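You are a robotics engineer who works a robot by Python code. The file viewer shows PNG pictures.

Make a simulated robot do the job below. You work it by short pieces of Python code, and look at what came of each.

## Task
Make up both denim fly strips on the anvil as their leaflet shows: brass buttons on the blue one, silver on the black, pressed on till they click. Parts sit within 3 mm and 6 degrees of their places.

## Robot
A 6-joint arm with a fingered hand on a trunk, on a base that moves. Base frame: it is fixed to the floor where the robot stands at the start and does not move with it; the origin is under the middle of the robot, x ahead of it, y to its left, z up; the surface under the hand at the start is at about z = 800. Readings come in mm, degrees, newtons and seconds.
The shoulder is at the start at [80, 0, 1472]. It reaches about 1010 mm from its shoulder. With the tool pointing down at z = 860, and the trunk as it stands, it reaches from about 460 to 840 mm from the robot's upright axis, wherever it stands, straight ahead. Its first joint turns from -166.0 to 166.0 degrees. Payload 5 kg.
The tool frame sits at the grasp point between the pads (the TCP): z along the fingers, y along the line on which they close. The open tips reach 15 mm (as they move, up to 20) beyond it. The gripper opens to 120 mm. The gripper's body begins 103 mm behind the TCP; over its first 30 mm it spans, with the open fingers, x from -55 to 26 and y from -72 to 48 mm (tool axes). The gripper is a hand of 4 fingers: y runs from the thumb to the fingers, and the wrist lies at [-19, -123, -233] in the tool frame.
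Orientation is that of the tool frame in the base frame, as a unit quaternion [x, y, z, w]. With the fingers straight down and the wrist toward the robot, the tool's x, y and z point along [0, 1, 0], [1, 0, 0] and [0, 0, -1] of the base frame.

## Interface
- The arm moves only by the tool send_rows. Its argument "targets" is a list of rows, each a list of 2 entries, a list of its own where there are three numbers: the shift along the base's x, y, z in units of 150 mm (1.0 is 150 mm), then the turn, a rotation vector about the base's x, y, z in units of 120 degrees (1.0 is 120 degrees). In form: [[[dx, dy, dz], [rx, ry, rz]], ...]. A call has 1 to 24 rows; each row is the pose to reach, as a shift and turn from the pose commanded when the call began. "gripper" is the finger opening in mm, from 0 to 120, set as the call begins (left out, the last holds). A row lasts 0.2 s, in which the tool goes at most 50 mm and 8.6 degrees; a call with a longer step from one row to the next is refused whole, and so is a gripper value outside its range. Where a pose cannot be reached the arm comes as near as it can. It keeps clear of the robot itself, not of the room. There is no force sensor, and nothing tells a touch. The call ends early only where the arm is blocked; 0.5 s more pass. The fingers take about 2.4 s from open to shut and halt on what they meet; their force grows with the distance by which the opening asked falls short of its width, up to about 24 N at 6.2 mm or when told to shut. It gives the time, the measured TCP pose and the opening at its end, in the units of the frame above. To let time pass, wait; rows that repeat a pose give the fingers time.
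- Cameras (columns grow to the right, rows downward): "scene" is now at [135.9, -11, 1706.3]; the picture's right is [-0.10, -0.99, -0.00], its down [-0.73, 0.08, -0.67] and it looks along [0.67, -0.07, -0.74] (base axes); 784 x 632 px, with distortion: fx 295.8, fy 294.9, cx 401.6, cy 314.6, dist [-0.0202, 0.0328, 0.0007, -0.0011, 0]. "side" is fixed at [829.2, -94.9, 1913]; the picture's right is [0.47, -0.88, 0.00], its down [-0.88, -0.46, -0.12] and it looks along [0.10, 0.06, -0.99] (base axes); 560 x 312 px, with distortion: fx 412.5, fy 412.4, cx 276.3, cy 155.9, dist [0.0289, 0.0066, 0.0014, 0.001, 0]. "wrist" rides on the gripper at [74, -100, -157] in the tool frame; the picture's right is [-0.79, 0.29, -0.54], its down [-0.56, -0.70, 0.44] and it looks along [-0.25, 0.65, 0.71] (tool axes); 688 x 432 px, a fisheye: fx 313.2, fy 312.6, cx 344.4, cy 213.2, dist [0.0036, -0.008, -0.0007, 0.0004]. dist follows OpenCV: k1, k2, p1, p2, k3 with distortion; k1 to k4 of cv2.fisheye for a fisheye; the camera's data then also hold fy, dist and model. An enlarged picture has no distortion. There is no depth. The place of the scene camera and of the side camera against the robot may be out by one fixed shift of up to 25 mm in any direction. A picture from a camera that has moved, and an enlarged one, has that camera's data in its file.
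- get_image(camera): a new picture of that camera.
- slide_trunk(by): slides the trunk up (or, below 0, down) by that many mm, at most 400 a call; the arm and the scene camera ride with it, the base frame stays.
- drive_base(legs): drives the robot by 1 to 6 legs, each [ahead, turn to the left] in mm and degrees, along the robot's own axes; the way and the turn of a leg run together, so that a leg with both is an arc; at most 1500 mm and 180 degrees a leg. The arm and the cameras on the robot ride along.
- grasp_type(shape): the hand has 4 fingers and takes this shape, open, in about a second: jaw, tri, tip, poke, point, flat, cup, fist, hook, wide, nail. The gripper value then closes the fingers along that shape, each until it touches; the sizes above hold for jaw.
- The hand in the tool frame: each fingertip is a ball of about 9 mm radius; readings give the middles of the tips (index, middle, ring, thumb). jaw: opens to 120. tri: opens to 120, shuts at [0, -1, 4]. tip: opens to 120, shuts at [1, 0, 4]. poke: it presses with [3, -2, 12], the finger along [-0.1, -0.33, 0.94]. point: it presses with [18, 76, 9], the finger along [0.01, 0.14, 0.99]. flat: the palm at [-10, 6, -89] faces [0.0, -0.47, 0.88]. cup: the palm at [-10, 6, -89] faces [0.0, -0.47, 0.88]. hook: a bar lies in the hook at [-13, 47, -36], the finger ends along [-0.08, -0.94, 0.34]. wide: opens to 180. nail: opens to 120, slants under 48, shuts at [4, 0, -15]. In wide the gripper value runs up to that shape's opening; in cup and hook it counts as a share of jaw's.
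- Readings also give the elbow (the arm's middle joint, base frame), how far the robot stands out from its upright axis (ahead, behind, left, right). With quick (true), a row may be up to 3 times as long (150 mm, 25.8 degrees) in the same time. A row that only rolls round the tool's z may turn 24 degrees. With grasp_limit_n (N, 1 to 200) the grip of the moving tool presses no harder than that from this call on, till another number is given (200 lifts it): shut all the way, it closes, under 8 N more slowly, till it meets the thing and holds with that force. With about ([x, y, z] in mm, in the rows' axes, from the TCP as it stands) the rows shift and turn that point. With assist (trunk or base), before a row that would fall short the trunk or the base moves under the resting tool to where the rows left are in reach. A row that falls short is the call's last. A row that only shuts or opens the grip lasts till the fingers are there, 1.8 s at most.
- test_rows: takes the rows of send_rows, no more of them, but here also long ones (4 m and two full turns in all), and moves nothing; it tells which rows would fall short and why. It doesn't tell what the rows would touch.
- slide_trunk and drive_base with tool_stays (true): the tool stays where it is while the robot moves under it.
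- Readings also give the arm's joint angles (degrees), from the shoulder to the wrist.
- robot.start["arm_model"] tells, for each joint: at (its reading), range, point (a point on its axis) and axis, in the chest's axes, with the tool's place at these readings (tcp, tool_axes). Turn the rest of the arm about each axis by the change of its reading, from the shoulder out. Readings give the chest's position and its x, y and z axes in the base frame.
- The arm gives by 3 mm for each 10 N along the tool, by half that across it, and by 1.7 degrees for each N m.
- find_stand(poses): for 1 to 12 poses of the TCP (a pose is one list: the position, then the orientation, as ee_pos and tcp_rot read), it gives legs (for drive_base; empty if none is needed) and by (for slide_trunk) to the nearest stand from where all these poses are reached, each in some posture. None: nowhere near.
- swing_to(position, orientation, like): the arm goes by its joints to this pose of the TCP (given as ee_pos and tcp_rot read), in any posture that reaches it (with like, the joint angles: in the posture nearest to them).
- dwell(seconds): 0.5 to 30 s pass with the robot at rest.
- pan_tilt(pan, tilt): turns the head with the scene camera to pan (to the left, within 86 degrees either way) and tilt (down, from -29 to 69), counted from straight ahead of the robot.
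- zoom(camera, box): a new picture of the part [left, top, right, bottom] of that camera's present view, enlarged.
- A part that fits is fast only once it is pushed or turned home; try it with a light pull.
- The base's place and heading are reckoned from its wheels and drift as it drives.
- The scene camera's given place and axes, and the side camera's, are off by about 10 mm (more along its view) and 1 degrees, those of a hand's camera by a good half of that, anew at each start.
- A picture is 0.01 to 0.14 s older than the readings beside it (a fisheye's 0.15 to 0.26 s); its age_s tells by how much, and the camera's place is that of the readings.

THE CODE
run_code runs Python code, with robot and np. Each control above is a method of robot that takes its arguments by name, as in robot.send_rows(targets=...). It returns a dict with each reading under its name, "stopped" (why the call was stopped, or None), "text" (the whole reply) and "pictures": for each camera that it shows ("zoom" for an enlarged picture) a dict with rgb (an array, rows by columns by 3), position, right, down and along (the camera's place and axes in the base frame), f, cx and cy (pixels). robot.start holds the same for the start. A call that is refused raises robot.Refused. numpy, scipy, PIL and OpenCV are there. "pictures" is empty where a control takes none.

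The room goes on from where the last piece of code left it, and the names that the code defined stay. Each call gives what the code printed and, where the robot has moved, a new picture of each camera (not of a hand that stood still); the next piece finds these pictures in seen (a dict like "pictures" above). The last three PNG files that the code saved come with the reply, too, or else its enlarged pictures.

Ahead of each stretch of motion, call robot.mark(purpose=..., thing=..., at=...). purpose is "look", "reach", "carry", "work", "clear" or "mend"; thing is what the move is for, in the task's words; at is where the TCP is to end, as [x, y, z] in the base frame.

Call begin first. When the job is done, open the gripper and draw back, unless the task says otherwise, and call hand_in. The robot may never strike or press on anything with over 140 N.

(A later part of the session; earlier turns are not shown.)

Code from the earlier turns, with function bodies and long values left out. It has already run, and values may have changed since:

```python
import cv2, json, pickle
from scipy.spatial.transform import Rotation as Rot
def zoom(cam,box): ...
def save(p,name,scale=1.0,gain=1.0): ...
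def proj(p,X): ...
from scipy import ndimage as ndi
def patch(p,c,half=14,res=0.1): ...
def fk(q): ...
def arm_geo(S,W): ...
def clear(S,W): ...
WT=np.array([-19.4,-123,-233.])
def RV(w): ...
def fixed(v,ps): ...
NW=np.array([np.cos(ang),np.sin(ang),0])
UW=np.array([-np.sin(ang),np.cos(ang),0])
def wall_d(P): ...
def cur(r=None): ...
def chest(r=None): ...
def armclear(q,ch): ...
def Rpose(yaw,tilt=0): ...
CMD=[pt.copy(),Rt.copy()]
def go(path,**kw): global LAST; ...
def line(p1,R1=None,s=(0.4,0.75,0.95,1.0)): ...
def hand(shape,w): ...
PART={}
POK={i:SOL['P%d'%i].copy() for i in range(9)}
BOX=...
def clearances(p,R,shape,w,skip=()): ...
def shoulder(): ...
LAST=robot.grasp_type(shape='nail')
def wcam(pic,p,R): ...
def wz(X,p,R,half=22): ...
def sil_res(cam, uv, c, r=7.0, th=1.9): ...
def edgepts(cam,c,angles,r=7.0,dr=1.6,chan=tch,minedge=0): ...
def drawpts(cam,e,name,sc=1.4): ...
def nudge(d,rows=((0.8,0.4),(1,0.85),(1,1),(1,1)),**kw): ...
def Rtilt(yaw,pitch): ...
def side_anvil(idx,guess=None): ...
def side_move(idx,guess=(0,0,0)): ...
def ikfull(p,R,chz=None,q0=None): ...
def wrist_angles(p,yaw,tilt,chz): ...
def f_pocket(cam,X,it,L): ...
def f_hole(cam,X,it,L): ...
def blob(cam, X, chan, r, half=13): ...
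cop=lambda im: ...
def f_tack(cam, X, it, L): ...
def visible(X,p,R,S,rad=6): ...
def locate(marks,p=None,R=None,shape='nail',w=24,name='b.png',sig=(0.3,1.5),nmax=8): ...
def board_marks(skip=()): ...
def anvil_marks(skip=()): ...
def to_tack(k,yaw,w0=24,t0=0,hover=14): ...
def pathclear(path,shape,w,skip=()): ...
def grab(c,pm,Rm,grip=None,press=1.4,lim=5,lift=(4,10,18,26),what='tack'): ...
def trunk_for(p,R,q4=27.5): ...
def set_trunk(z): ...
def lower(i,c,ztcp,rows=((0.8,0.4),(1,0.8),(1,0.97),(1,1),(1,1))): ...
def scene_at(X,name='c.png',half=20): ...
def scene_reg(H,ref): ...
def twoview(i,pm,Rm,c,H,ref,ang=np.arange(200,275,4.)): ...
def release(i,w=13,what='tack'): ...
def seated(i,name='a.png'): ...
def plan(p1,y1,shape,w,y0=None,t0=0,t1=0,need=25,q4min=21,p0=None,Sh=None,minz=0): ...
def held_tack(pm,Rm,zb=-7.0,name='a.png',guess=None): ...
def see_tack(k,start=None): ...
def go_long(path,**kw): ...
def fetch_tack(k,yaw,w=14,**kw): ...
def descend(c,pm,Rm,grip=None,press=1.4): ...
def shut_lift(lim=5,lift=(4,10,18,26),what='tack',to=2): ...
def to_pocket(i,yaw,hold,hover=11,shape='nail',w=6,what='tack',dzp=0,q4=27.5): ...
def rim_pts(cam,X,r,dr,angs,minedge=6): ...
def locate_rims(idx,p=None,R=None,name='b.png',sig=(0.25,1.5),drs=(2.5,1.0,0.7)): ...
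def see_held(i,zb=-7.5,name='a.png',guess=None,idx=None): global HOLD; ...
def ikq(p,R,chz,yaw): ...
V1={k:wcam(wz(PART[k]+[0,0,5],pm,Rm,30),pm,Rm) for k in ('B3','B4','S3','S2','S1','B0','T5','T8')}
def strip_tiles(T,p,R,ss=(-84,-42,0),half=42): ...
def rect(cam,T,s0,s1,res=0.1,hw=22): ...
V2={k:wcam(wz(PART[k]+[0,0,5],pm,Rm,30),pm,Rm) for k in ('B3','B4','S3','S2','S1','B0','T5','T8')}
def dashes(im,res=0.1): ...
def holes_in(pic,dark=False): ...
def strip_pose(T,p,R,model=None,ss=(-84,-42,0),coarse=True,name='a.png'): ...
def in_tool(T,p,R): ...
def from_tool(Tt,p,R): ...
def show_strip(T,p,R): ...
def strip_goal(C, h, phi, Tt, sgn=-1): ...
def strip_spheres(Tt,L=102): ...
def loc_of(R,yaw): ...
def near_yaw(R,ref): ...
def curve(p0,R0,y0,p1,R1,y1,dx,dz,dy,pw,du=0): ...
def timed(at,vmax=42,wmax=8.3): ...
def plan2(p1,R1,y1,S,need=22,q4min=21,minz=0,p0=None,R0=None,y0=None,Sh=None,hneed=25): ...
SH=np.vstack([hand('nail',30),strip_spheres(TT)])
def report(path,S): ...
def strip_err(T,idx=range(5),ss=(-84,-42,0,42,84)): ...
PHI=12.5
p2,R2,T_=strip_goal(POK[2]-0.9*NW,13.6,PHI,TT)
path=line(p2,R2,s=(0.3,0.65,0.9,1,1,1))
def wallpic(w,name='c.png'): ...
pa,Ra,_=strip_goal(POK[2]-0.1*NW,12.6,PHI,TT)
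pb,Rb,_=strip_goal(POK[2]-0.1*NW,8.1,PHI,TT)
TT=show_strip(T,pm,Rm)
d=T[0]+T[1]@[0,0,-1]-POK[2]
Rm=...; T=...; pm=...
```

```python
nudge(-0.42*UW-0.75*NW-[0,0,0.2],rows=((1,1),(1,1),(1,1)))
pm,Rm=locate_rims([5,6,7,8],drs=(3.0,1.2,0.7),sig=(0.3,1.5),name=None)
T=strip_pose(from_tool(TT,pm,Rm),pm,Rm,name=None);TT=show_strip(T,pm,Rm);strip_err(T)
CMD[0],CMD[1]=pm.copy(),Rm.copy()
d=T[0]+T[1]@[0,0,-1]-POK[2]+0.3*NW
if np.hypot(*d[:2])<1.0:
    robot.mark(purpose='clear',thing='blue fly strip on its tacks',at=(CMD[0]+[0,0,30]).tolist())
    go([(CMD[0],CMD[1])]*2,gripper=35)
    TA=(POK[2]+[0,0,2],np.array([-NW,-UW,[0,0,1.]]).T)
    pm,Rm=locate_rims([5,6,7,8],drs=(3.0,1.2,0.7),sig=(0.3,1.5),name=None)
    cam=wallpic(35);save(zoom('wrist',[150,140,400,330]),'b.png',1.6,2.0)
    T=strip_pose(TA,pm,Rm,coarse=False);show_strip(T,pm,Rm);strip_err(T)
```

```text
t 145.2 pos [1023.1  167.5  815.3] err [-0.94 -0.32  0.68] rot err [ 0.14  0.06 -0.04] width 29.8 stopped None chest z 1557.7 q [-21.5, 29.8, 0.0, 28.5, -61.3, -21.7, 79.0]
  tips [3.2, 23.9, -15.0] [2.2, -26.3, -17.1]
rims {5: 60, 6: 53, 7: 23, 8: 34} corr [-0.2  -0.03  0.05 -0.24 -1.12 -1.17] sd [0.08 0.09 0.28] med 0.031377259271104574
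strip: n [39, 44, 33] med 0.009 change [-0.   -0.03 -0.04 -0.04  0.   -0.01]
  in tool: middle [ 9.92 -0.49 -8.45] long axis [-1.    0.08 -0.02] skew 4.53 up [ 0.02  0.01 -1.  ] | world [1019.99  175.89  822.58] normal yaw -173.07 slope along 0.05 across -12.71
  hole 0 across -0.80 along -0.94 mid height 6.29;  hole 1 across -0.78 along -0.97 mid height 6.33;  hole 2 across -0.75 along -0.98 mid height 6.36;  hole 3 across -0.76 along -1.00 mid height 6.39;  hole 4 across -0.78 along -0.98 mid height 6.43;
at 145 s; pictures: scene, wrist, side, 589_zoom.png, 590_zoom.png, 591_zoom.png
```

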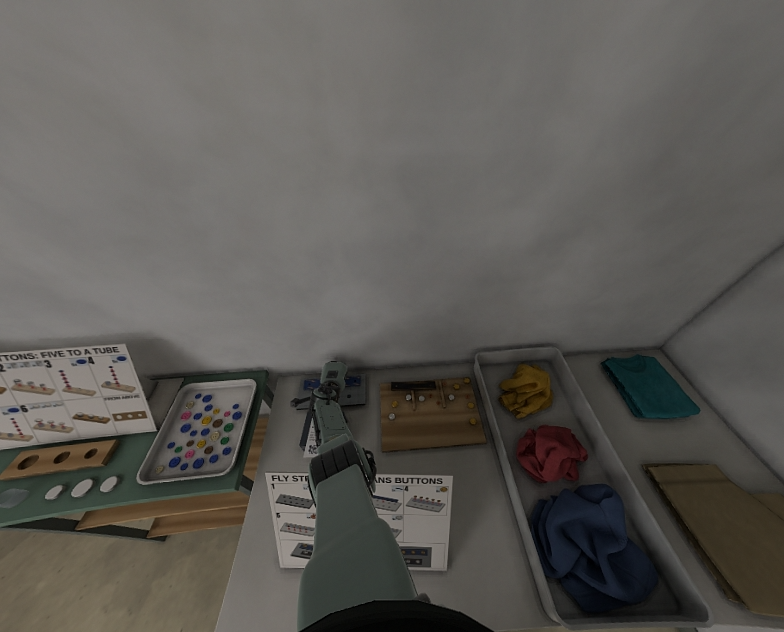

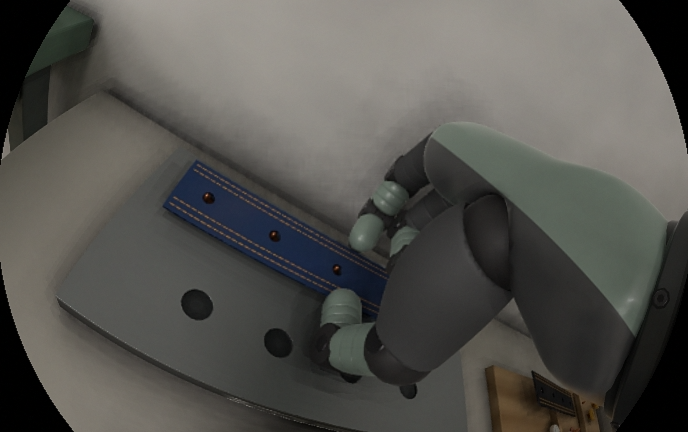

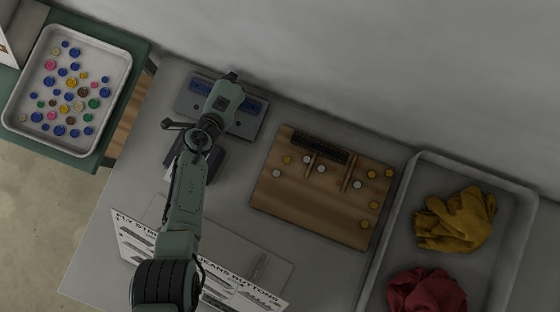

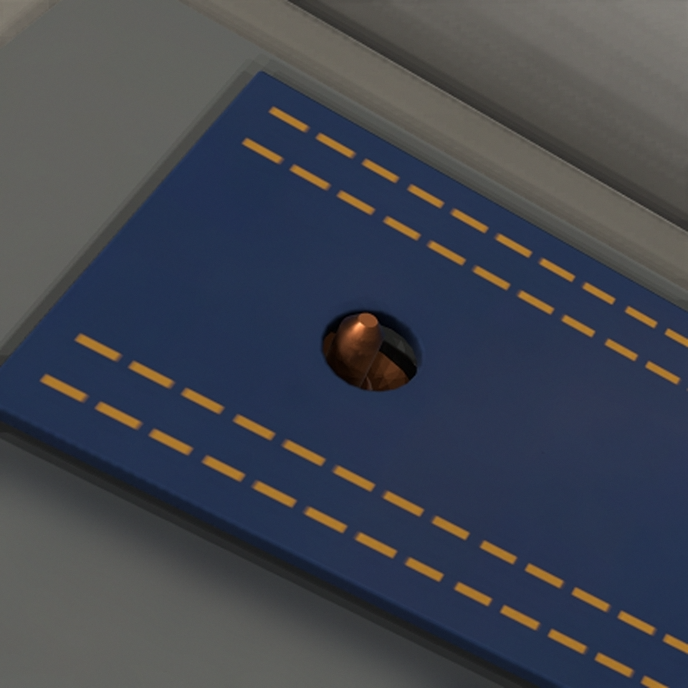

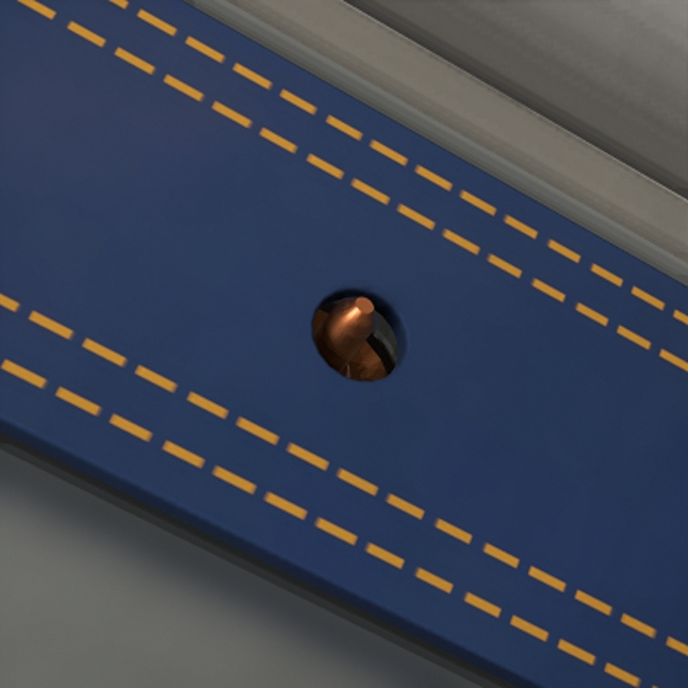

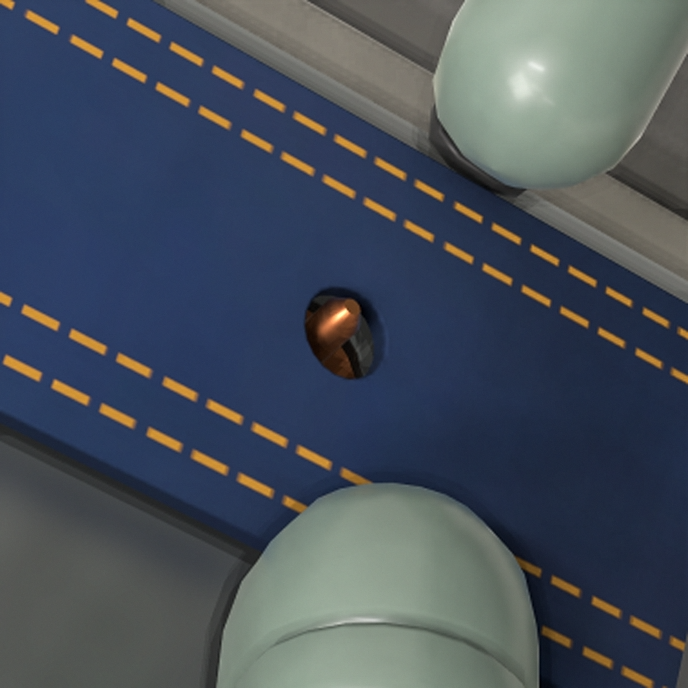

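```python
robot.mark(purpose='clear',thing='blue fly strip on its tacks',at=(CMD[0]+[0,0,30]).tolist())
go([(CMD[0],CMD[1])]*2,gripper=35)
TA=(POK[2]+[0,0,2],np.array([-NW,-UW,[0,0,1.]]).T)
pm,Rm=locate_rims([5,6,7,8],drs=(3.0,1.2,0.7),sig=(0.3,1.5),name=None)
cam=wallpic(35);save(zoom('wrist',[150,140,400,330]),'b.png',1.6,2.0)
T=strip_pose(TA,pm,Rm,coarse=False);show_strip(T,pm,Rm);strip_err(T)
```

```text
t 146.3 pos [1023.4  167.8  815.4] err [0.54 1.42 1.27] rot err [ 0.2   0.2  -0.13] width 35.2 stopped None chest z 1557.7 q [-21.5, 29.8, 0.0, 28.4, -61.2, -21.7, 78.8]
  tips [4.3, 25.9, -14.7] [2.1, -28.4, -17.4]
rims {5: 60, 6: 53, 7: 19, 8: 38} corr [-0.19 -0.11  0.14  0.28 -0.62 -1.02] sd [0.08 0.09 0.33] med 0.03257956187697397
Traceback (most recent call last):
  File "code115", line 14, in wallpic
    S=hand('nail',w);P=S[:,:3]@Rm.T+pm;j=(wall_d(P)-S[:,3]).argmin();print('model wall gap',wall_d(P[j])-S[j,3],'arm',armclear(LAST['joint angles'],chest())[0])
                                                                                                                      ~~~~~~~~^^^^^^^^^^^^^^^^^^^^^^^^^^^^^^
  File "code21", line 25, in armclear
    J,Ax=joints_xyz(q);J=[ch[1]@j+ch[0] for j in J];fd=ch[1]@Ax[4];fd=fd*np.sign(fd@(J[5]-J[4]))
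         ~~~~~~~~~~^^^
  File "code13", line 13, in joints_xyz
    p,R,F=fk(q); return [F[i][0]@PT[i]+F[i][1] for i in range(7)],[F[i][0]@AX[i] for i in range(7)]
          ~~^^^
  File "code13", line 11, in fk
    return R@TC+t,R@TA,Fs
                  ~^~~
ValueError: setting an array element with a sequence. The requested array has an inhomogeneous shape after 2 dimensions. The detected shape was (2, 3) + inhomogeneous part.
at 146 s; pictures: scene, wrist, side, 596_zoom.png, 597_zoom.png, 598_zoom.png
```

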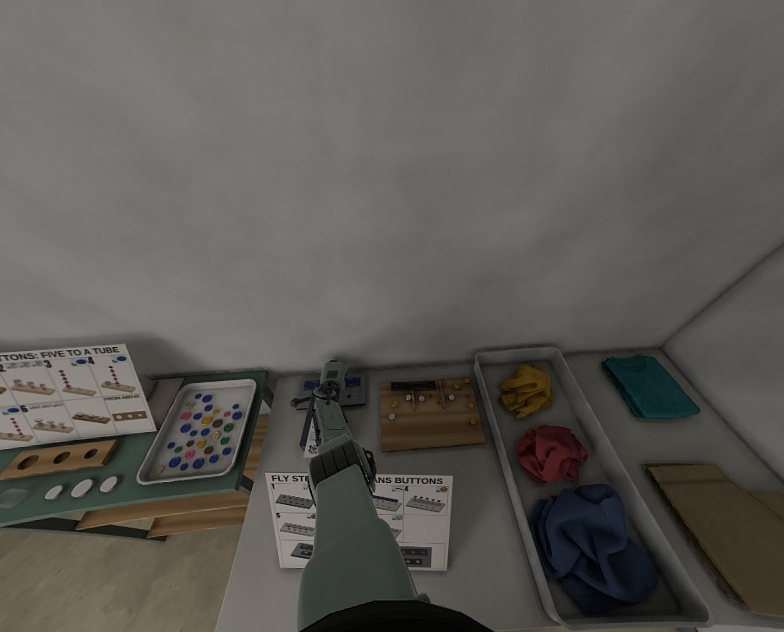

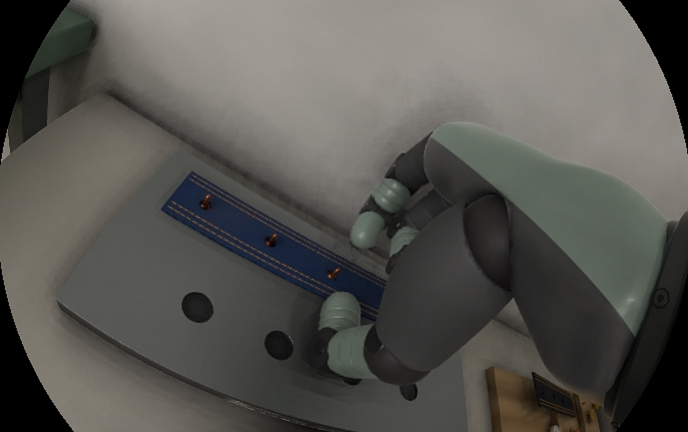

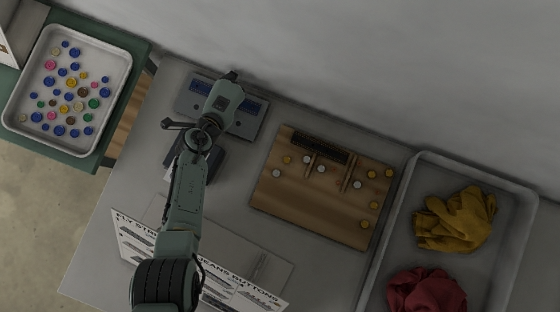

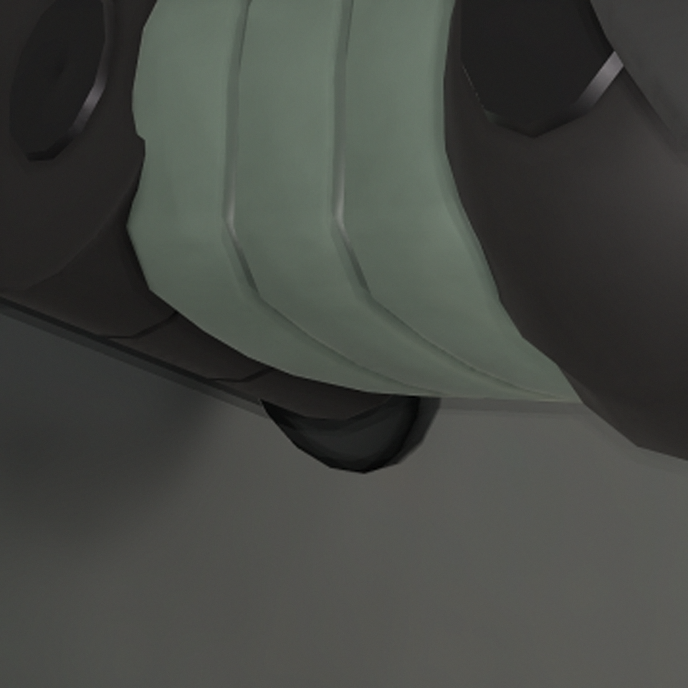

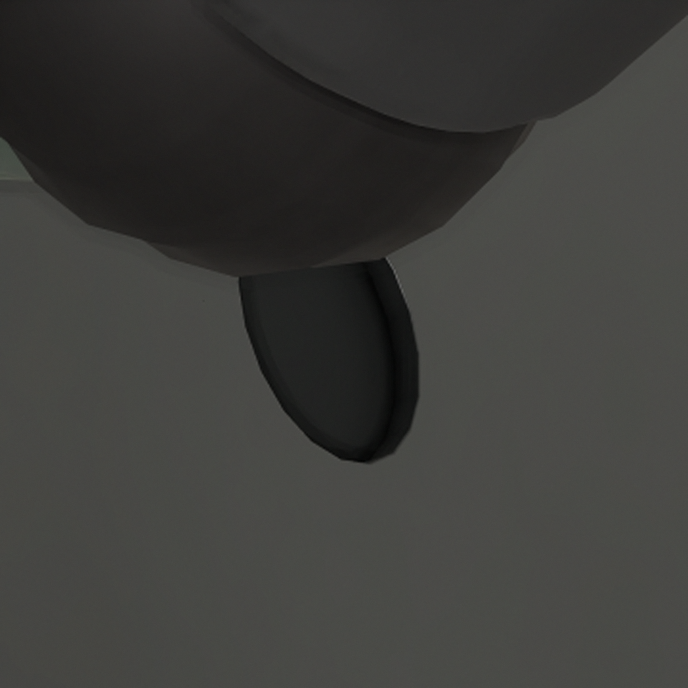

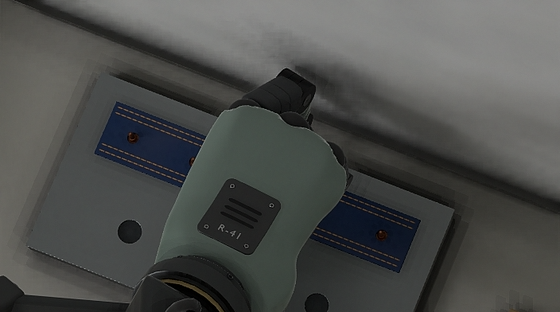

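```python
T_ANV=TA;TA=np.array(robot.start['arm_model']['tool_axes'],float).T
import dis,types
def gl(co):
    s={i.argval for i in dis.get_instructions(co) if i.opname=='LOAD_GLOBAL'}
    for c in co.co_consts:
        if isinstance(c,types.CodeType): s|=gl(c)
    return s
used=set()
for k,f in list(globals().items()):
    if isinstance(f,types.FunctionType) and f.__code__.co_filename.startswith('code'): used|=gl(f.__code__)
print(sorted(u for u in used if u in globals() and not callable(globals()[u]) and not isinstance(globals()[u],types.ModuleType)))
pp,RR,_=fk(LAST['joint angles']);ch=chest();print(ch[1]@pp+ch[0],LAST['ee_pos'],np.degrees(Rot.from_matrix(ch[1]@RR@cur()[1].T).as_rotvec()))
cam=wallpic(35);save(zoom('wrist',[150,140,400,330]),'b.png',1.6,2.0)
T=strip_pose(T_ANV,pm,Rm,coarse=False);show_strip(T,pm,Rm);strip_err(T)
```

```text
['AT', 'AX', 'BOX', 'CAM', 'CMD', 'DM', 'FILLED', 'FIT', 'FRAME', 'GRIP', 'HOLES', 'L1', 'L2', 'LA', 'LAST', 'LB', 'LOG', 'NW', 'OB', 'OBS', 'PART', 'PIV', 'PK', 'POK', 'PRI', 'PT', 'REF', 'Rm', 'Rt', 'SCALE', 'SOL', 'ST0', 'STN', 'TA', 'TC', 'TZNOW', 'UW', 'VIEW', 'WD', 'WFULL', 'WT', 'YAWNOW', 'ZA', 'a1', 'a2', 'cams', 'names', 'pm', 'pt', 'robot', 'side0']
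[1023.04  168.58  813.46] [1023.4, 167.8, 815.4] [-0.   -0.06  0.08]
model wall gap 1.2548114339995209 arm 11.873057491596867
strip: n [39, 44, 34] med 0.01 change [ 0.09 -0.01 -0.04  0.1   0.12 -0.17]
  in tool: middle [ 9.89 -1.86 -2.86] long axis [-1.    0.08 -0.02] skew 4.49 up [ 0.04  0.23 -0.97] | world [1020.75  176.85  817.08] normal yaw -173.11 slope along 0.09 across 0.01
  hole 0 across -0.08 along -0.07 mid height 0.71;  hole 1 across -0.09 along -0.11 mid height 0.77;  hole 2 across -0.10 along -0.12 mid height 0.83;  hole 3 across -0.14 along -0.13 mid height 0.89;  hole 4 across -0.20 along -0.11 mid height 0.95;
at 146 s; pictures: c.png, b.png, a.png
```

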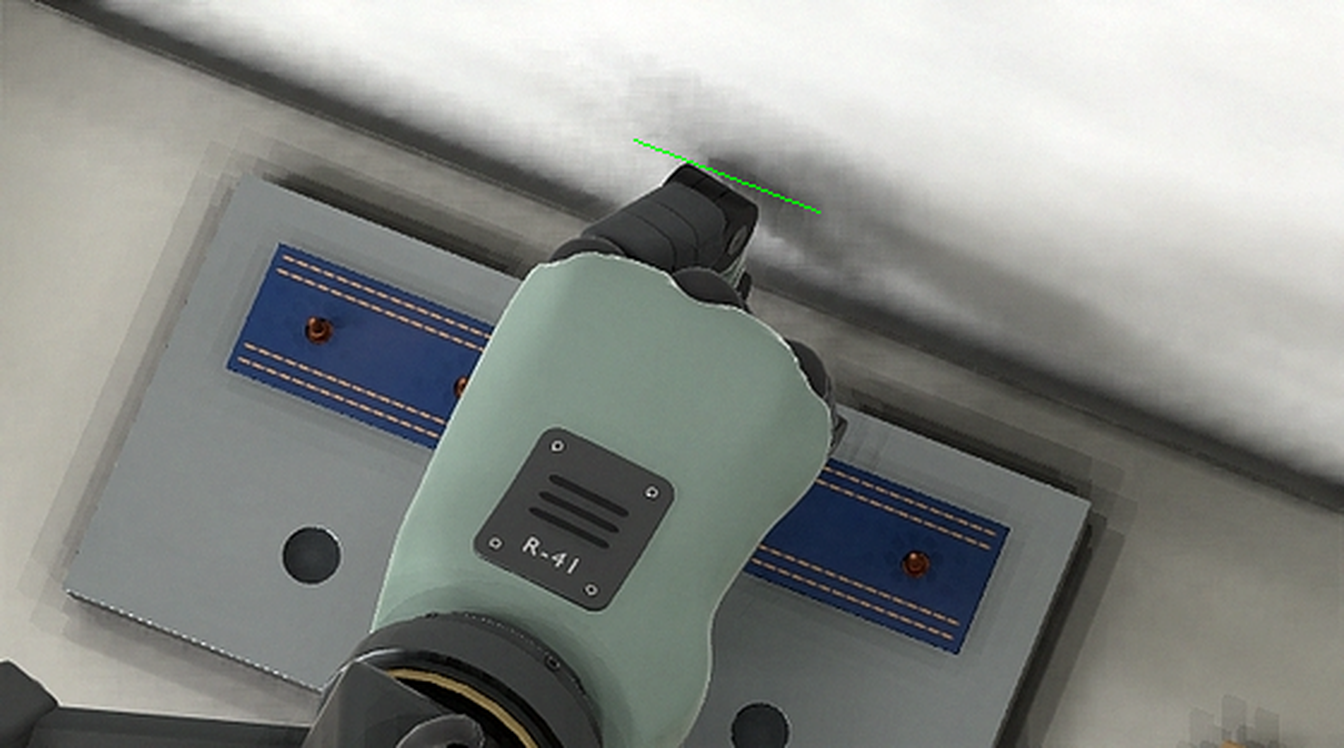

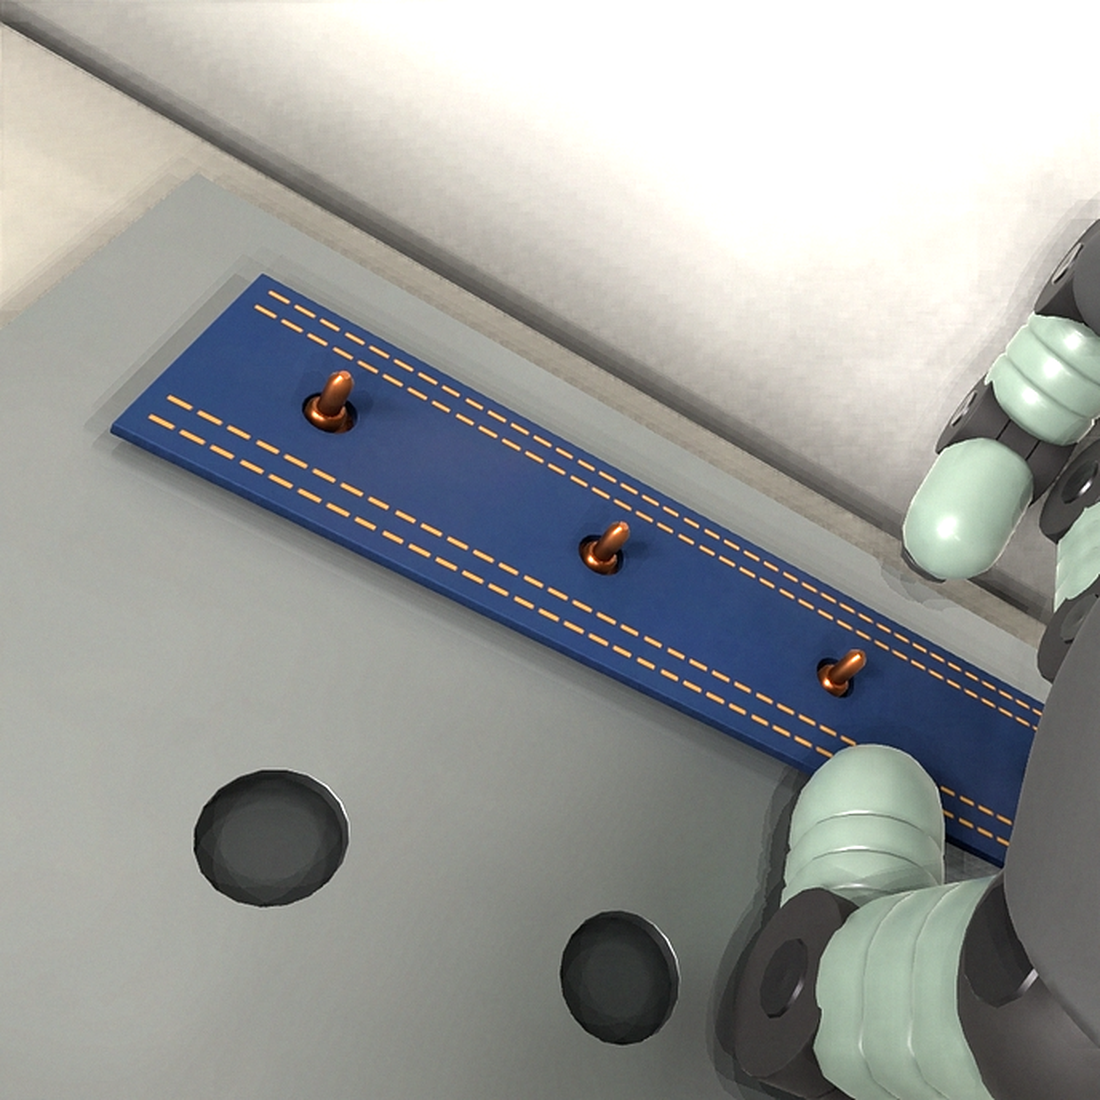

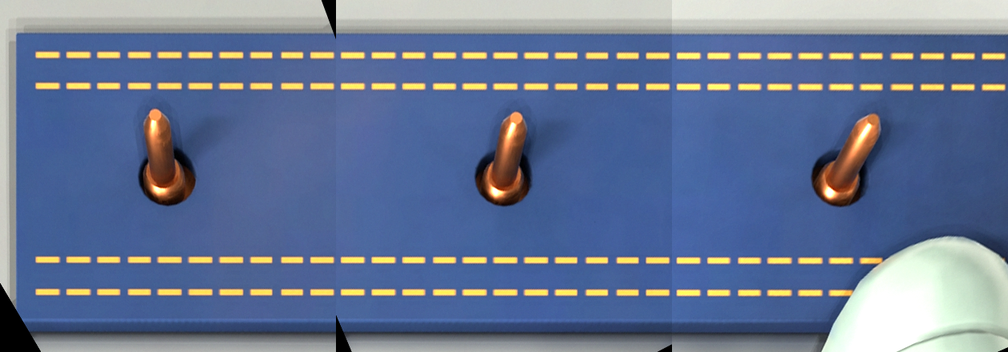

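```python
T_BLUE=T;BOX.pop('blue');PINVIEW=[(pm.copy(),Rm.copy(),{i:wcam(wz(POK[i]+[0,0,5],pm,Rm,14),pm,Rm) for i in range(3)})]
def fastq(p,R,Sh):
    # wrist angles from the geometry (q5,q6,q7 for the branch with q6<0)
    W=p+R@WT;ok,q2,q4,E,fd=arm_geo(Sh,W);d=W-Sh;e=np.array([d[0],d[1],0])/np.hypot(d[0],d[1]);lat=np.array([-e[1],e[0],0]);a7=R@[0,0.6,0.8]
    q6=np.degrees(np.arccos(fd@a7));n=np.cross(fd,a7);n/=np.linalg.norm(n)
    q5=np.degrees(np.arctan2(np.cross(lat,n)@fd,lat@n));x=R[:,0];q7=np.degrees(np.arctan2(np.cross(n,x)@a7,n@x))
    return q4,q5,-q6,q7
print(fastq(*cur(),shoulder()),LAST['joint angles'])
ZS=np.arange(1380,1559,8.);ZS[-1]=1558.5
def options(X,grip,shape,w,skip=(),tilts=(0,),yaws=range(-180,180,5),hmin=2.5,amin=12,Sxy=None,q4min=22,extra=None):
    out=[];Sxy=shoulder()[:2] if Sxy is None else Sxy;Sh=np.array([[*Sxy,z] for z in ZS])
    for t in tilts:
        for yaw in yaws:
            R=Rpose(yaw,t);p=X-R@grip;W=p+R@WT;c,q4,fd=clear(Sh,np.broadcast_to(W,Sh.shape));q6=np.degrees(np.arccos(fd@(R@[0,0.6,0.8])))
            c=np.where((q4>=q4min)&(q6<111),c,-999);j=c.argmax()
            if c[j]<amin: continue
            q=fastq(p,R,Sh[j])
            if abs(q[3])>168: continue
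            h=min(clearances(p,R,shape,w,skip).items(),key=lambda kv:kv[1])
            if h[1]>=hmin: out.append((t,yaw,h[0],h[1],c[j],ZS[j],q))
    return out
def brief(o):
    s=[];last=None
    for t,yaw,k,h,c,z,q in o:
        s.append(('\n   tilt %d: '%t if t!=last else '')+'%d(%s%.0f a%.0f z%.0f)'%(yaw,k[:4],h,c,z));last=t
    return ' '.join(s)
GB=np.array([0.5,-1,4.0])
for k in ['B0','B1','B2','B3','B4','S0','S1','S2','S3']:
    print(k,'tri',brief(options(PART[k]+[0,0,9.5],GB,'tri',28,skip=(k,),yaws=range(-180,180,10))))
```

```text
(np.float64(29.722179494767836), np.float64(-58.91513672371989), np.float64(-22.17577283456718), np.float64(76.43009812663901)) [-21.5, 29.8, 0.0, 28.4, -61.2, -21.7, 78.8]
B0 tri 
   tilt 0: -150(S04 a76 z1436) -140(S07 a68 z1452) -130(S011 a74 z1476) -120(S015 a58 z1492) -110(S116 a61 z1516) -100(S113 a65 z1540) -90(S110 a57 z1558) -80(S18 a28 z1558) 70(blac17 a24 z1558) 80(S117 a49 z1558) 90(S114 a69 z1548) 100(S111 a87 z1532) 110(S19 a83 z1508) 120(S19 a80 z1484) 130(S05 a75 z1460) 140(S03 a69 z1436)
B1 tri 
   tilt 0: -90(B24 a65 z1508) -60(B24 a48 z1558) -50(B24 a31 z1558) -20(B24 a14 z1558) -10(S36 a16 z1558) 0(S39 a24 z1558) 10(S313 a39 z1558) 20(T614 a66 z1558) 30(T610 a71 z1540) 40(T68 a71 z1516) 50(T67 a59 z1484) 60(T66 a58 z1452) 70(T67 a66 z1420) 80(T68 a64 z1380)
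B2 tri 
B3 tri 
   tilt 0: -150(T53 a68 z1428)
B4 tri 
   tilt 0: -180(B310 a60 z1452) -170(B311 a60 z1468) -160(B313 a74 z1492) -150(tub13 a64 z1508) -140(tub7 a71 z1532) -130(tub3 a84 z1558) 20(tub5 a24 z1558) 30(tub6 a34 z1558) 40(tub4 a44 z1558)
S0 tri 
   tilt 0: -150(B012 a75 z1500) -140(B016 a61 z1508) -130(B020 a81 z1532) -120(B024 a75 z1548) -110(B028 a57 z1558) -100(B026 a29 z1558) 90(B027 a21 z1558) 100(B023 a43 z1558) 110(B019 a76 z1558) 120(B015 a77 z1540) 130(B011 a79 z1524) 140(B07 a77 z1508) 150(B04 a69 z1492)
S1 tri 
S2 tri 
   tilt 0: -140(rib13 a71 z1436)
S3 tri 
   tilt 0: -150(wall3 a76 z1396) -140(rib24 a80 z1428)
at 146 s; pictures: 605_zoom.png, 606_zoom.png, 607_zoom.png
```

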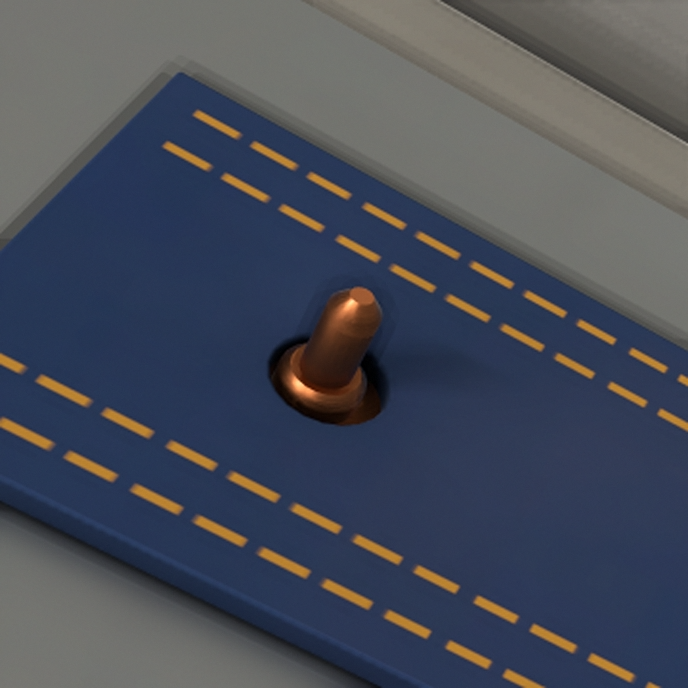

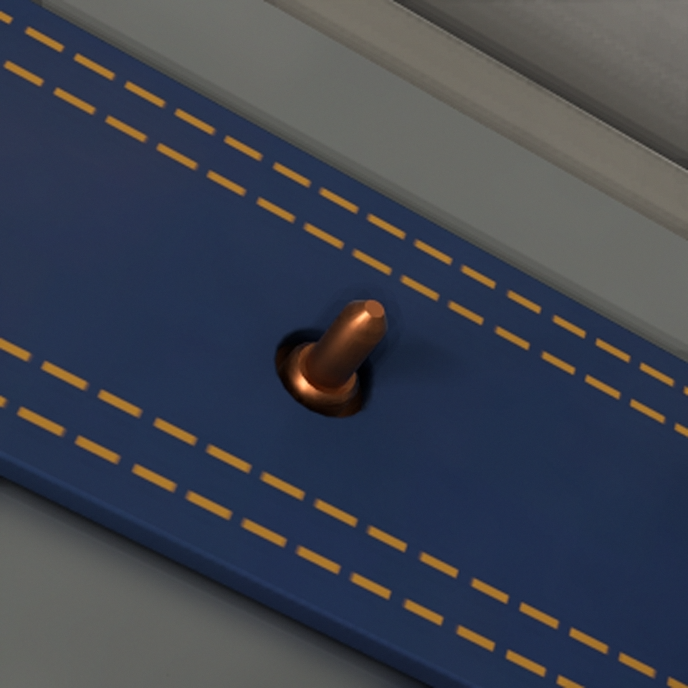

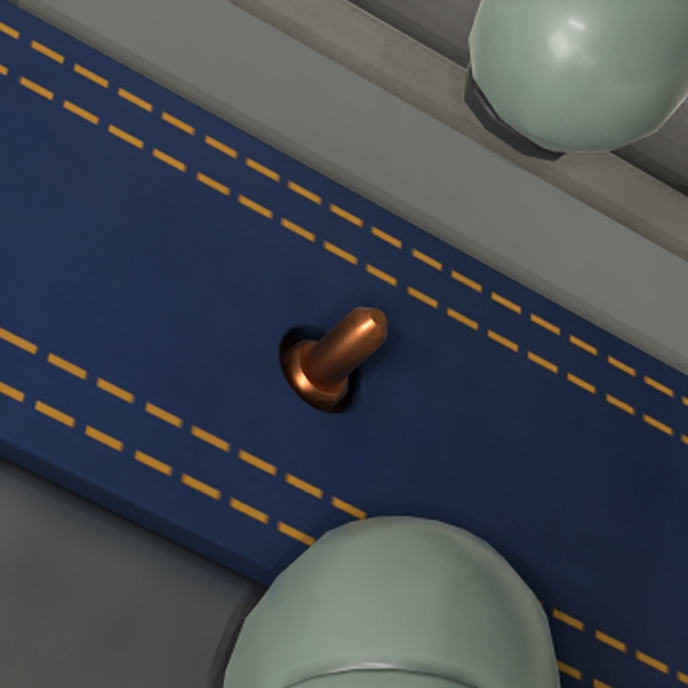

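```python
for k in ['B2','B3','B4','B1']:
    print(k,'tip',brief(options(PART[k]+[0,0,9.5],GB,'tip',28,skip=(k,'B1','B4'),yaws=range(-180,180,10),tilts=(-20,-10,0,10,20),hmin=3)))
for i in range(5):
    print('P',i,'tri',brief(options(POK[i]+[0,0,11.5],GB,'tri',28,yaws=range(-60,90,10),hmin=3,amin=5)))
for i in (2,3,4):
    print('P',i,'tip',brief(options(POK[i]+[0,0,11.5],GB,'tip',28,yaws=range(-60,90,15),hmin=3,amin=12,tilts=(-20,-10,10,20))))
save(zoom('side',[340,140,420,240]),'a.png',2,1.6)
```

```text
B2 tip 
   tilt -20: 10(tub7 a39 z1558) 20(tub9 a42 z1558) 30(tub10 a57 z1558) 40(tub4 a64 z1548)
B3 tip 
   tilt -20: 50(tub7 a20 z1558) 
   tilt -10: 30(T55 a16 z1558) 40(tub6 a31 z1558) 
   tilt 0: -150(T53 a68 z1428) -140(tub5 a73 z1460) 
   tilt 10: -150(T53 a57 z1460) -140(T56 a58 z1492) -130(tub6 a67 z1524) 
   tilt 20: -150(T53 a58 z1484) -140(T56 a56 z1516) -130(T59 a62 z1548) -120(tub5 a31 z1558)
B4 tip 
   tilt -20: 50(tub13 a22 z1558) 60(tub5 a32 z1558) 
   tilt -10: -170(B311 a54 z1436) -160(B313 a59 z1452) -150(tub9 a59 z1468) -140(tub4 a71 z1492) 30(tub16 a16 z1558) 40(tub13 a25 z1558) 50(tub5 a35 z1558) 
   tilt 0: -180(B310 a60 z1452) -170(B311 a60 z1468) -160(B313 a74 z1492) -150(B317 a64 z1508) -140(tub11 a71 z1532) -130(tub6 a84 z1558) 20(tub5 a24 z1558) 30(tub6 a34 z1558) 40(tub4 a44 z1558) 
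   tilt 10: -170(B312 a57 z1484) -160(B314 a58 z1508) -150(B318 a79 z1540) -140(tub18 a65 z1558) -130(tub12 a29 z1558) 
   tilt 20: -160(B315 a69 z1524) -150(B318 a58 z1548) -140(tub21 a29 z1558)
B1 tip 
   tilt -20: -50(B24 a63 z1516) -40(S36 a81 z1548) -30(S34 a56 z1558) -20(S34 a31 z1558) -10(S35 a16 z1558) 40(T69 a19 z1558) 50(T66 a39 z1558) 60(T65 a54 z1548) 70(T66 a72 z1532) 80(T68 a61 z1500) 90(T610 a60 z1468) 100(B27 a56 z1428) 110(B25 a60 z1388) 
   tilt -10: -70(B24 a81 z1516) -60(B23 a81 z1540) -50(B24 a76 z1558) -40(S35 a46 z1558) -30(S34 a30 z1558) -20(S34 a20 z1558) -10(S35 a15 z1558) 0(S38 a14 z1558) 10(S312 a16 z1558) 20(T516 a24 z1558) 30(T513 a40 z1558) 40(T612 a69 z1558) 50(T68 a75 z1540) 60(T66 a76 z1516) 70(T66 a64 z1484) 80(T68 a63 z1452) 90(B210 a72 z1420) 100(B27 a70 z1380) 
   tilt 0: -90(T69 a65 z1508) -80(B27 a86 z1540) -70(B24 a79 z1558) -60(B23 a48 z1558) -50(B24 a31 z1558) -40(S35 a21 z1558) -30(S34 a15 z1558) -20(S34 a14 z1558) -10(S36 a16 z1558) 0(S39 a24 z1558) 10(S313 a39 z1558) 20(T515 a66 z1558) 30(T513 a71 z1540) 40(T511 a71 z1516) 50(T610 a59 z1484) 60(T68 a58 z1452) 70(T67 a66 z1420) 80(T68 a64 z1380) 
   tilt 10: -110(T66 a68 z1500) -100(T67 a81 z1532) -90(T69 a62 z1548) -80(B27 a46 z1558) -70(B25 a25 z1558) -60(B23 a13 z1558) -10(S37 a25 z1558) 0(S310 a49 z1558) 10(S313 a72 z1548) 20(T514 a76 z1524) 30(T511 a67 z1492) 40(T511 a53 z1452) 50(T611 a67 z1420) 
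   tilt 20: -140(wall5 a61 z1420) -130(T67 a52 z1460) -120(T66 a59 z1500) -110(T66 a64 z1532) -100(T67 a65 z1558) -90(T69 a26 z1558) 20(tub8 a54 z1468) 30(T510 a58 z1428) 40(tub9 a56 z1380)
P 0 tri 
   tilt 0: -40(wall17 a18 z1412) -30(wall14 a40 z1452) -20(wall12 a39 z1476) -10(wall11 a49 z1500) 0(wall11 a54 z1516) 10(wall11 a54 z1524) 20(wall9 a65 z1532) 30(wall5 a72 z1532)
P 1 tri 
   tilt 0: -60(wall14 a28 z1380) -50(wall22 a31 z1420) -40(wall17 a34 z1452) -30(wall14 a46 z1484) -20(wall12 a52 z1508) -10(wall11 a51 z1524) 0(wall11 a61 z1540) 10(wall11 a64 z1548) 20(wall9 a63 z1548) 30(wall5 a71 z1548)
P 2 tri 
   tilt 0: -60(wall14 a37 z1420) -50(wall22 a35 z1452) -40(wall17 a45 z1484) -30(wall14 a64 z1516) -20(wall12 a58 z1532) -10(wall11 a61 z1548) 0(wall11 a64 z1558) 10(wall11 a57 z1558) 20(wall9 a58 z1558) 30(wall5 a68 z1558)
P 3 tri 
   tilt 0: -60(wall14 a45 z1452) -50(wall22 a52 z1484) -40(wall17 a68 z1516) -30(wall14 a57 z1532) -20(wall12 a56 z1548) -10(wall11 a54 z1558) 0(wall11 a44 z1558) 10(wall11 a42 z1558) 20(wall9 a44 z1558) 30(wall5 a54 z1558)
P 4 tri 
   tilt 0: -60(wall14 a49 z1476) -50(wall22 a62 z1508) -40(wall17 a64 z1532) -30(wall14 a59 z1548) -20(wall12 a53 z1558) -10(wall11 a40 z1558) 0(wall11 a34 z1558) 10(wall11 a33 z1558) 20(wall9 a37 z1558) 30(wall5 a47 z1558)
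P 2 tip 
   tilt -20: 0(wall9 a51 z1500) 15(wall13 a47 z1532) 30(wall16 a55 z1558) 45(wall16 a40 z1558) 60(wall19 a44 z1558) 75(wall24 a68 z1558) 
   tilt -10: -45(wall8 a37 z1404) -30(wall8 a48 z1460) -15(wall8 a50 z1500) 0(wall10 a55 z1532) 15(wall12 a71 z1558) 30(wall12 a56 z1558) 45(wall10 a62 z1558) 60(wall10 a69 z1548) 75(wall14 a68 z1524) 
   tilt 10: -60(wall38 a38 z1476) -45(wall30 a42 z1516) -30(wall22 a52 z1548) -15(wall16 a45 z1558) 0(wall12 a42 z1558) 15(wall8 a55 z1558) 
   tilt 20: -60(wall41 a36 z1516) -45(wall33 a35 z1548) -30(wall26 a24 z1558) -15(wall19 a19 z1558) 0(wall13 a30 z1558) 15(wall6 a69 z1558)
P 3 tip 
   tilt -20: 0(wall9 a57 z1524) 15(wall13 a66 z1558) 30(wall16 a35 z1558) 45(wall16 a28 z1558) 60(wall19 a34 z1558) 75(wall24 a55 z1558) 
   tilt -10: -45(wall8 a41 z1436) -30(wall8 a48 z1484) -15(wall8 a58 z1524) 0(wall10 a54 z1548) 15(wall12 a47 z1558) 30(wall12 a41 z1558) 45(wall10 a49 z1558) 60(wall10 a75 z1558) 75(wall14 a71 z1532) 
   tilt 10: -60(wall38 a58 z1508) -45(wall30 a52 z1540) -30(wall22 a45 z1558) -15(wall16 a30 z1558) 0(wall12 a30 z1558) 15(wall8 a44 z1558) 
   tilt 20: -60(wall41 a45 z1540) -45(wall33 a28 z1558) 0(wall13 a22 z1558) 15(wall6 a57 z1558)
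P 4 tip 
   tilt -20: 0(wall9 a55 z1540) 15(wall13 a42 z1558) 30(wall16 a24 z1558) 45(wall16 a20 z1558) 60(wall19 a27 z1558) 75(wall24 a50 z1558) 
   tilt -10: -45(wall8 a60 z1468) -30(wall8 a58 z1508) -15(wall8 a74 z1548) 0(wall10 a51 z1558) 15(wall12 a35 z1558) 30(wall12 a32 z1558) 45(wall10 a41 z1558) 60(wall10 a66 z1558) 75(wall14 a82 z1540) 
   tilt 10: -60(wall38 a53 z1524) -45(wall30 a59 z1558) -30(wall22 a31 z1558) -15(wall16 a21 z1558) 0(wall12 a23 z1558) 15(wall8 a38 z1558) 
   tilt 20: -60(wall41 a50 z1558) -45(wall33 a15 z1558) 0(wall13 a18 z1558) 15(wall6 a53 z1558)
at 146 s; pictures: a.png
```

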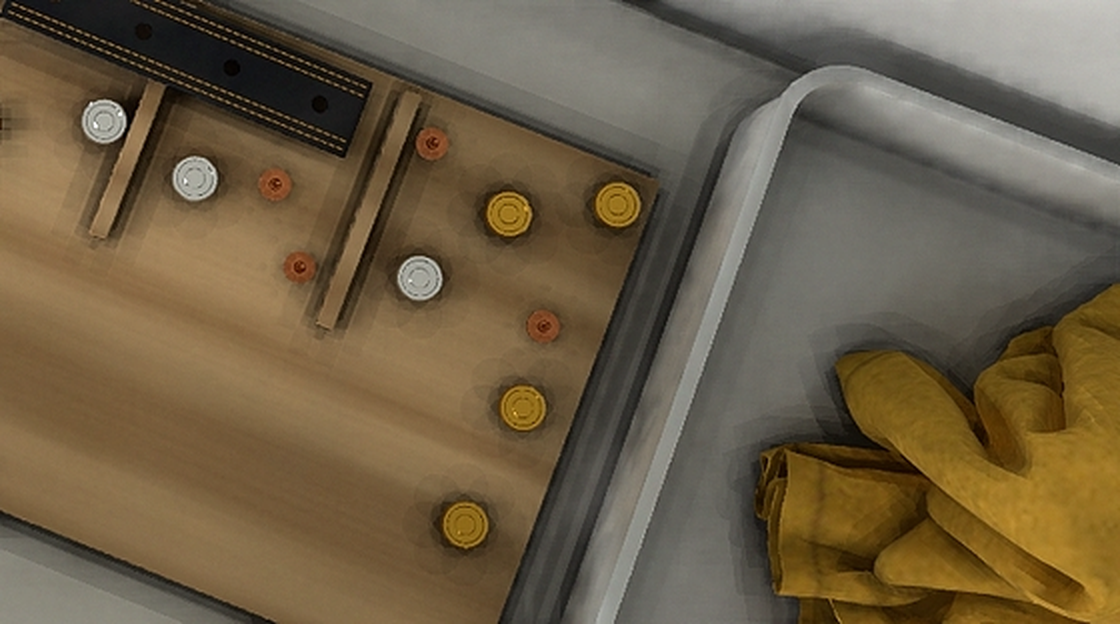

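```python
L=[]
sz={k:fixed('side',[zoom('side',[u[0]-20,u[1]-11,u[0]+20,u[1]+11])])[0] for k in ('B0','B1','B2','B3','B4','S0','S1','S2','S3') for u in [proj(fixed('side',[robot.get_image(camera='side')['pictures']['side']])[0],PART[k]+[0,0,9])[0]]}
rows=[]
for k in ('B3','B4','S2','S3','B0'):
    rows.append(np.vstack([np.clip(patch([c],PART[k]+[0,0,9],14,0.1)*(1.7 if k[0]=='B' else 1.2),0,255).astype(np.uint8)[:280,:280] for c in (V1[k],V2[k],sz[k])]))
im=np.hstack(rows)
for i in range(5):
    for j in range(3): cv2.circle(im,(140+280*i,140+280*j),98,(255,0,0),1);cv2.drawMarker(im,(140+280*i,140+280*j),(255,0,0),0,10)
save(im,'a.png',1)
```

```text
at 146 s; pictures: a.png
```

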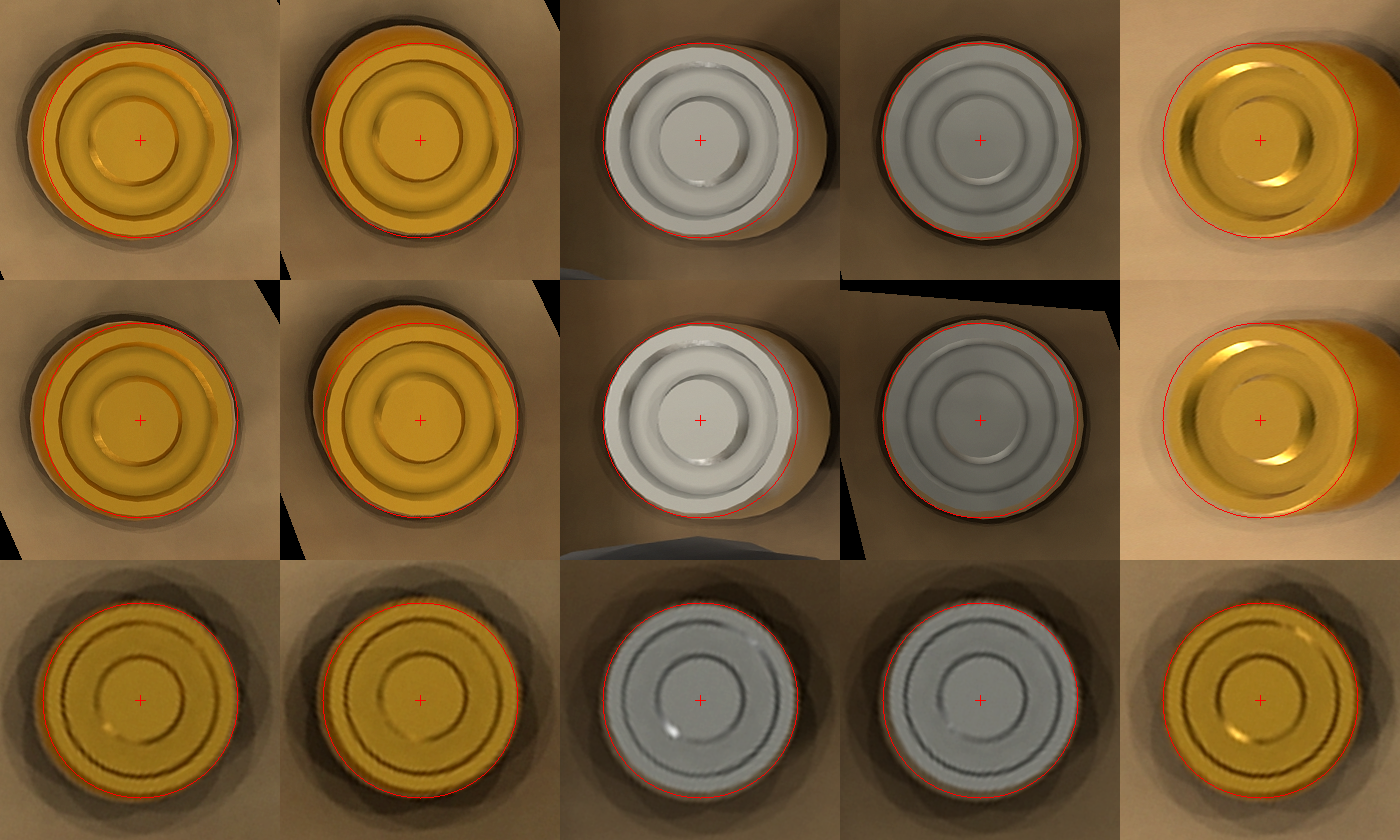

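```python
def ring_score(cam,gx,gy,c,A,radii=(4.05,7.9,9.5),n=72):
    th=np.linspace(0,2*np.pi,n,endpoint=False);D=np.c_[np.cos(th),np.sin(th),0*th]@A.T;tot=0
    for r in radii:
        uv=proj(cam,c+r*D);dv=proj(cam,c+(r+0.1)*D)-uv;tv=np.roll(uv,-1,0)-np.roll(uv,1,0);nv=np.c_[tv[:,1],-tv[:,0]];nv/=np.linalg.norm(nv,axis=1,keepdims=True)
        a=ndi.map_coordinates(gx,[uv[:,1],uv[:,0]],order=1);b=ndi.map_coordinates(gy,[uv[:,1],uv[:,0]],order=1)
        gn=np.abs(a*nv[:,0]+b*nv[:,1]);gt=np.abs(a*nv[:,1]-b*nv[:,0]);tot+=np.tanh(np.maximum(gn-1.5*gt,0)/0.012).mean()
    return tot/len(radii)
from scipy.optimize import minimize
def grads(cam,sig):
    g=np.log(cam['rgb'].astype(float)[...,:2].mean(2)+8);px=np.linalg.norm(np.diff(proj(cam,[cam['position']+cam['along']*200,cam['position']+cam['along']*200+cam['right']]),axis=0))
    return ndi.gaussian_filter(g,sig,order=(0,1))*sig,ndi.gaussian_filter(g,sig,order=(1,0))*sig
def fit_button(cam,c,A=np.eye(3),search=3.0,L=None,tilt=False,radii=(4.05,7.9,9.5)):
    c=np.array(c,float);ppm=cam['f']/np.linalg.norm(c-cam['position'])
    gx,gy=grads(cam,max(0.22*ppm,1.0))
    G_=[(ring_score(cam,gx,gy,c+A@[a,b,0],A,radii,36),a,b) for a in np.arange(-search,search+.01,0.33) for b in np.arange(-search,search+.01,0.33)];G_.sort(reverse=True)
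    gx,gy=grads(cam,max(0.12*ppm,0.9));best=None
    for s,a,b in G_[:3]:
        f=minimize(lambda x:-ring_score(cam,gx,gy,c+A@[*x,0],A,radii),[a,b],method='Nelder-Mead',options=dict(initial_simplex=np.array([[a,b],[a+.15,b],[a,b+.15]]),xatol=0.005,fatol=1e-4))
        if best is None or f.fun<best.fun: best=f
    c=c+A@[*best.x,0];sc=-best.fun
    if tilt:
        x0=np.zeros(5);ray_=(c-cam['position'])/np.linalg.norm(c-cam['position'])
        f=minimize(lambda x:-ring_score(cam,gx,gy,c+A@[*x[:2],0]+ray_*x[4],A@RV([x[2],x[3],0]),radii,120)+1e-4*(x[2]**2+x[3]**2+x[4]**2),x0,method='Nelder-Mead',options=dict(initial_simplex=np.vstack([x0,np.diag([.1,.1,2,2,2])]),xatol=0.01,fatol=1e-5))
        print('  tilt fit',f.x,'score %.3f -> %.3f'%(sc,-f.fun))
    if L is not None:
        im=np.clip(cam['rgb']*1.7,0,255).astype(np.uint8).copy();th=np.radians(np.arange(0,360,10));D=np.c_[np.cos(th),np.sin(th),0*th]@A.T
        for r in radii:
            for u in proj(cam,c+r*D): cv2.circle(im,(int(round(u[0])),int(round(u[1]))),1 if ppm<12 else 2,(255,0,0),-1)
        u=proj(cam,c)[0].astype(int);h=int(17*ppm);im=np.pad(im,((h,h),(h,h),(0,0)))[u[1]:u[1]+2*h,u[0]:u[0]+2*h];L.append(cv2.resize(im,(450,450),interpolation=cv2.INTER_CUBIC))
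    return c,sc
for k in sz:
    L=[];o=[fit_button(c,PART[k]+[0,0,9],search=1.7,L=L) for c in ([V1[k],V2[k]] if k in V1 else [])+[sz[k]]]
    print(k,[((c-PART[k])[:2].round(2).tolist(),round(s,2)) for c,s in o]);PART[k][:2]=np.mean([c[:2] for c,s in o],0)
save(np.hstack(L),'a.png',1)
```

```text
B0 [([-0.11, 0.03], np.float64(0.79)), ([0.06, -0.02], np.float64(0.75)), ([0.26, -0.07], np.float64(0.97))]
B1 [([-0.05, -0.06], np.float64(0.98))]
B2 [([0.17, -0.3], np.float64(0.95))]
B3 [([-0.08, 0.43], np.float64(0.82)), ([-0.09, 0.14], np.float64(0.8)), ([0.06, -0.04], np.float64(0.97))]
B4 [([0.12, 0.15], np.float64(0.91)), ([-0.02, -0.06], np.float64(0.92)), ([0.51, -0.26], np.float64(0.97))]
S0 [([0.13, -0.37], np.float64(0.96))]
S1 [([0.03, -0.18], np.float64(0.92)), ([0.14, -0.09], np.float64(0.92)), ([0.38, -0.16], np.float64(0.97))]
S2 [([-0.03, 0.1], np.float64(0.95)), ([0.12, 0.2], np.float64(0.95)), ([0.31, 0.01], np.float64(0.97))]
S3 [([0.27, 0.14], np.float64(0.85)), ([0.43, 0.05], np.float64(0.79)), ([0.3, -0.32], np.float64(0.98))]
at 146 s; pictures: a.png
```

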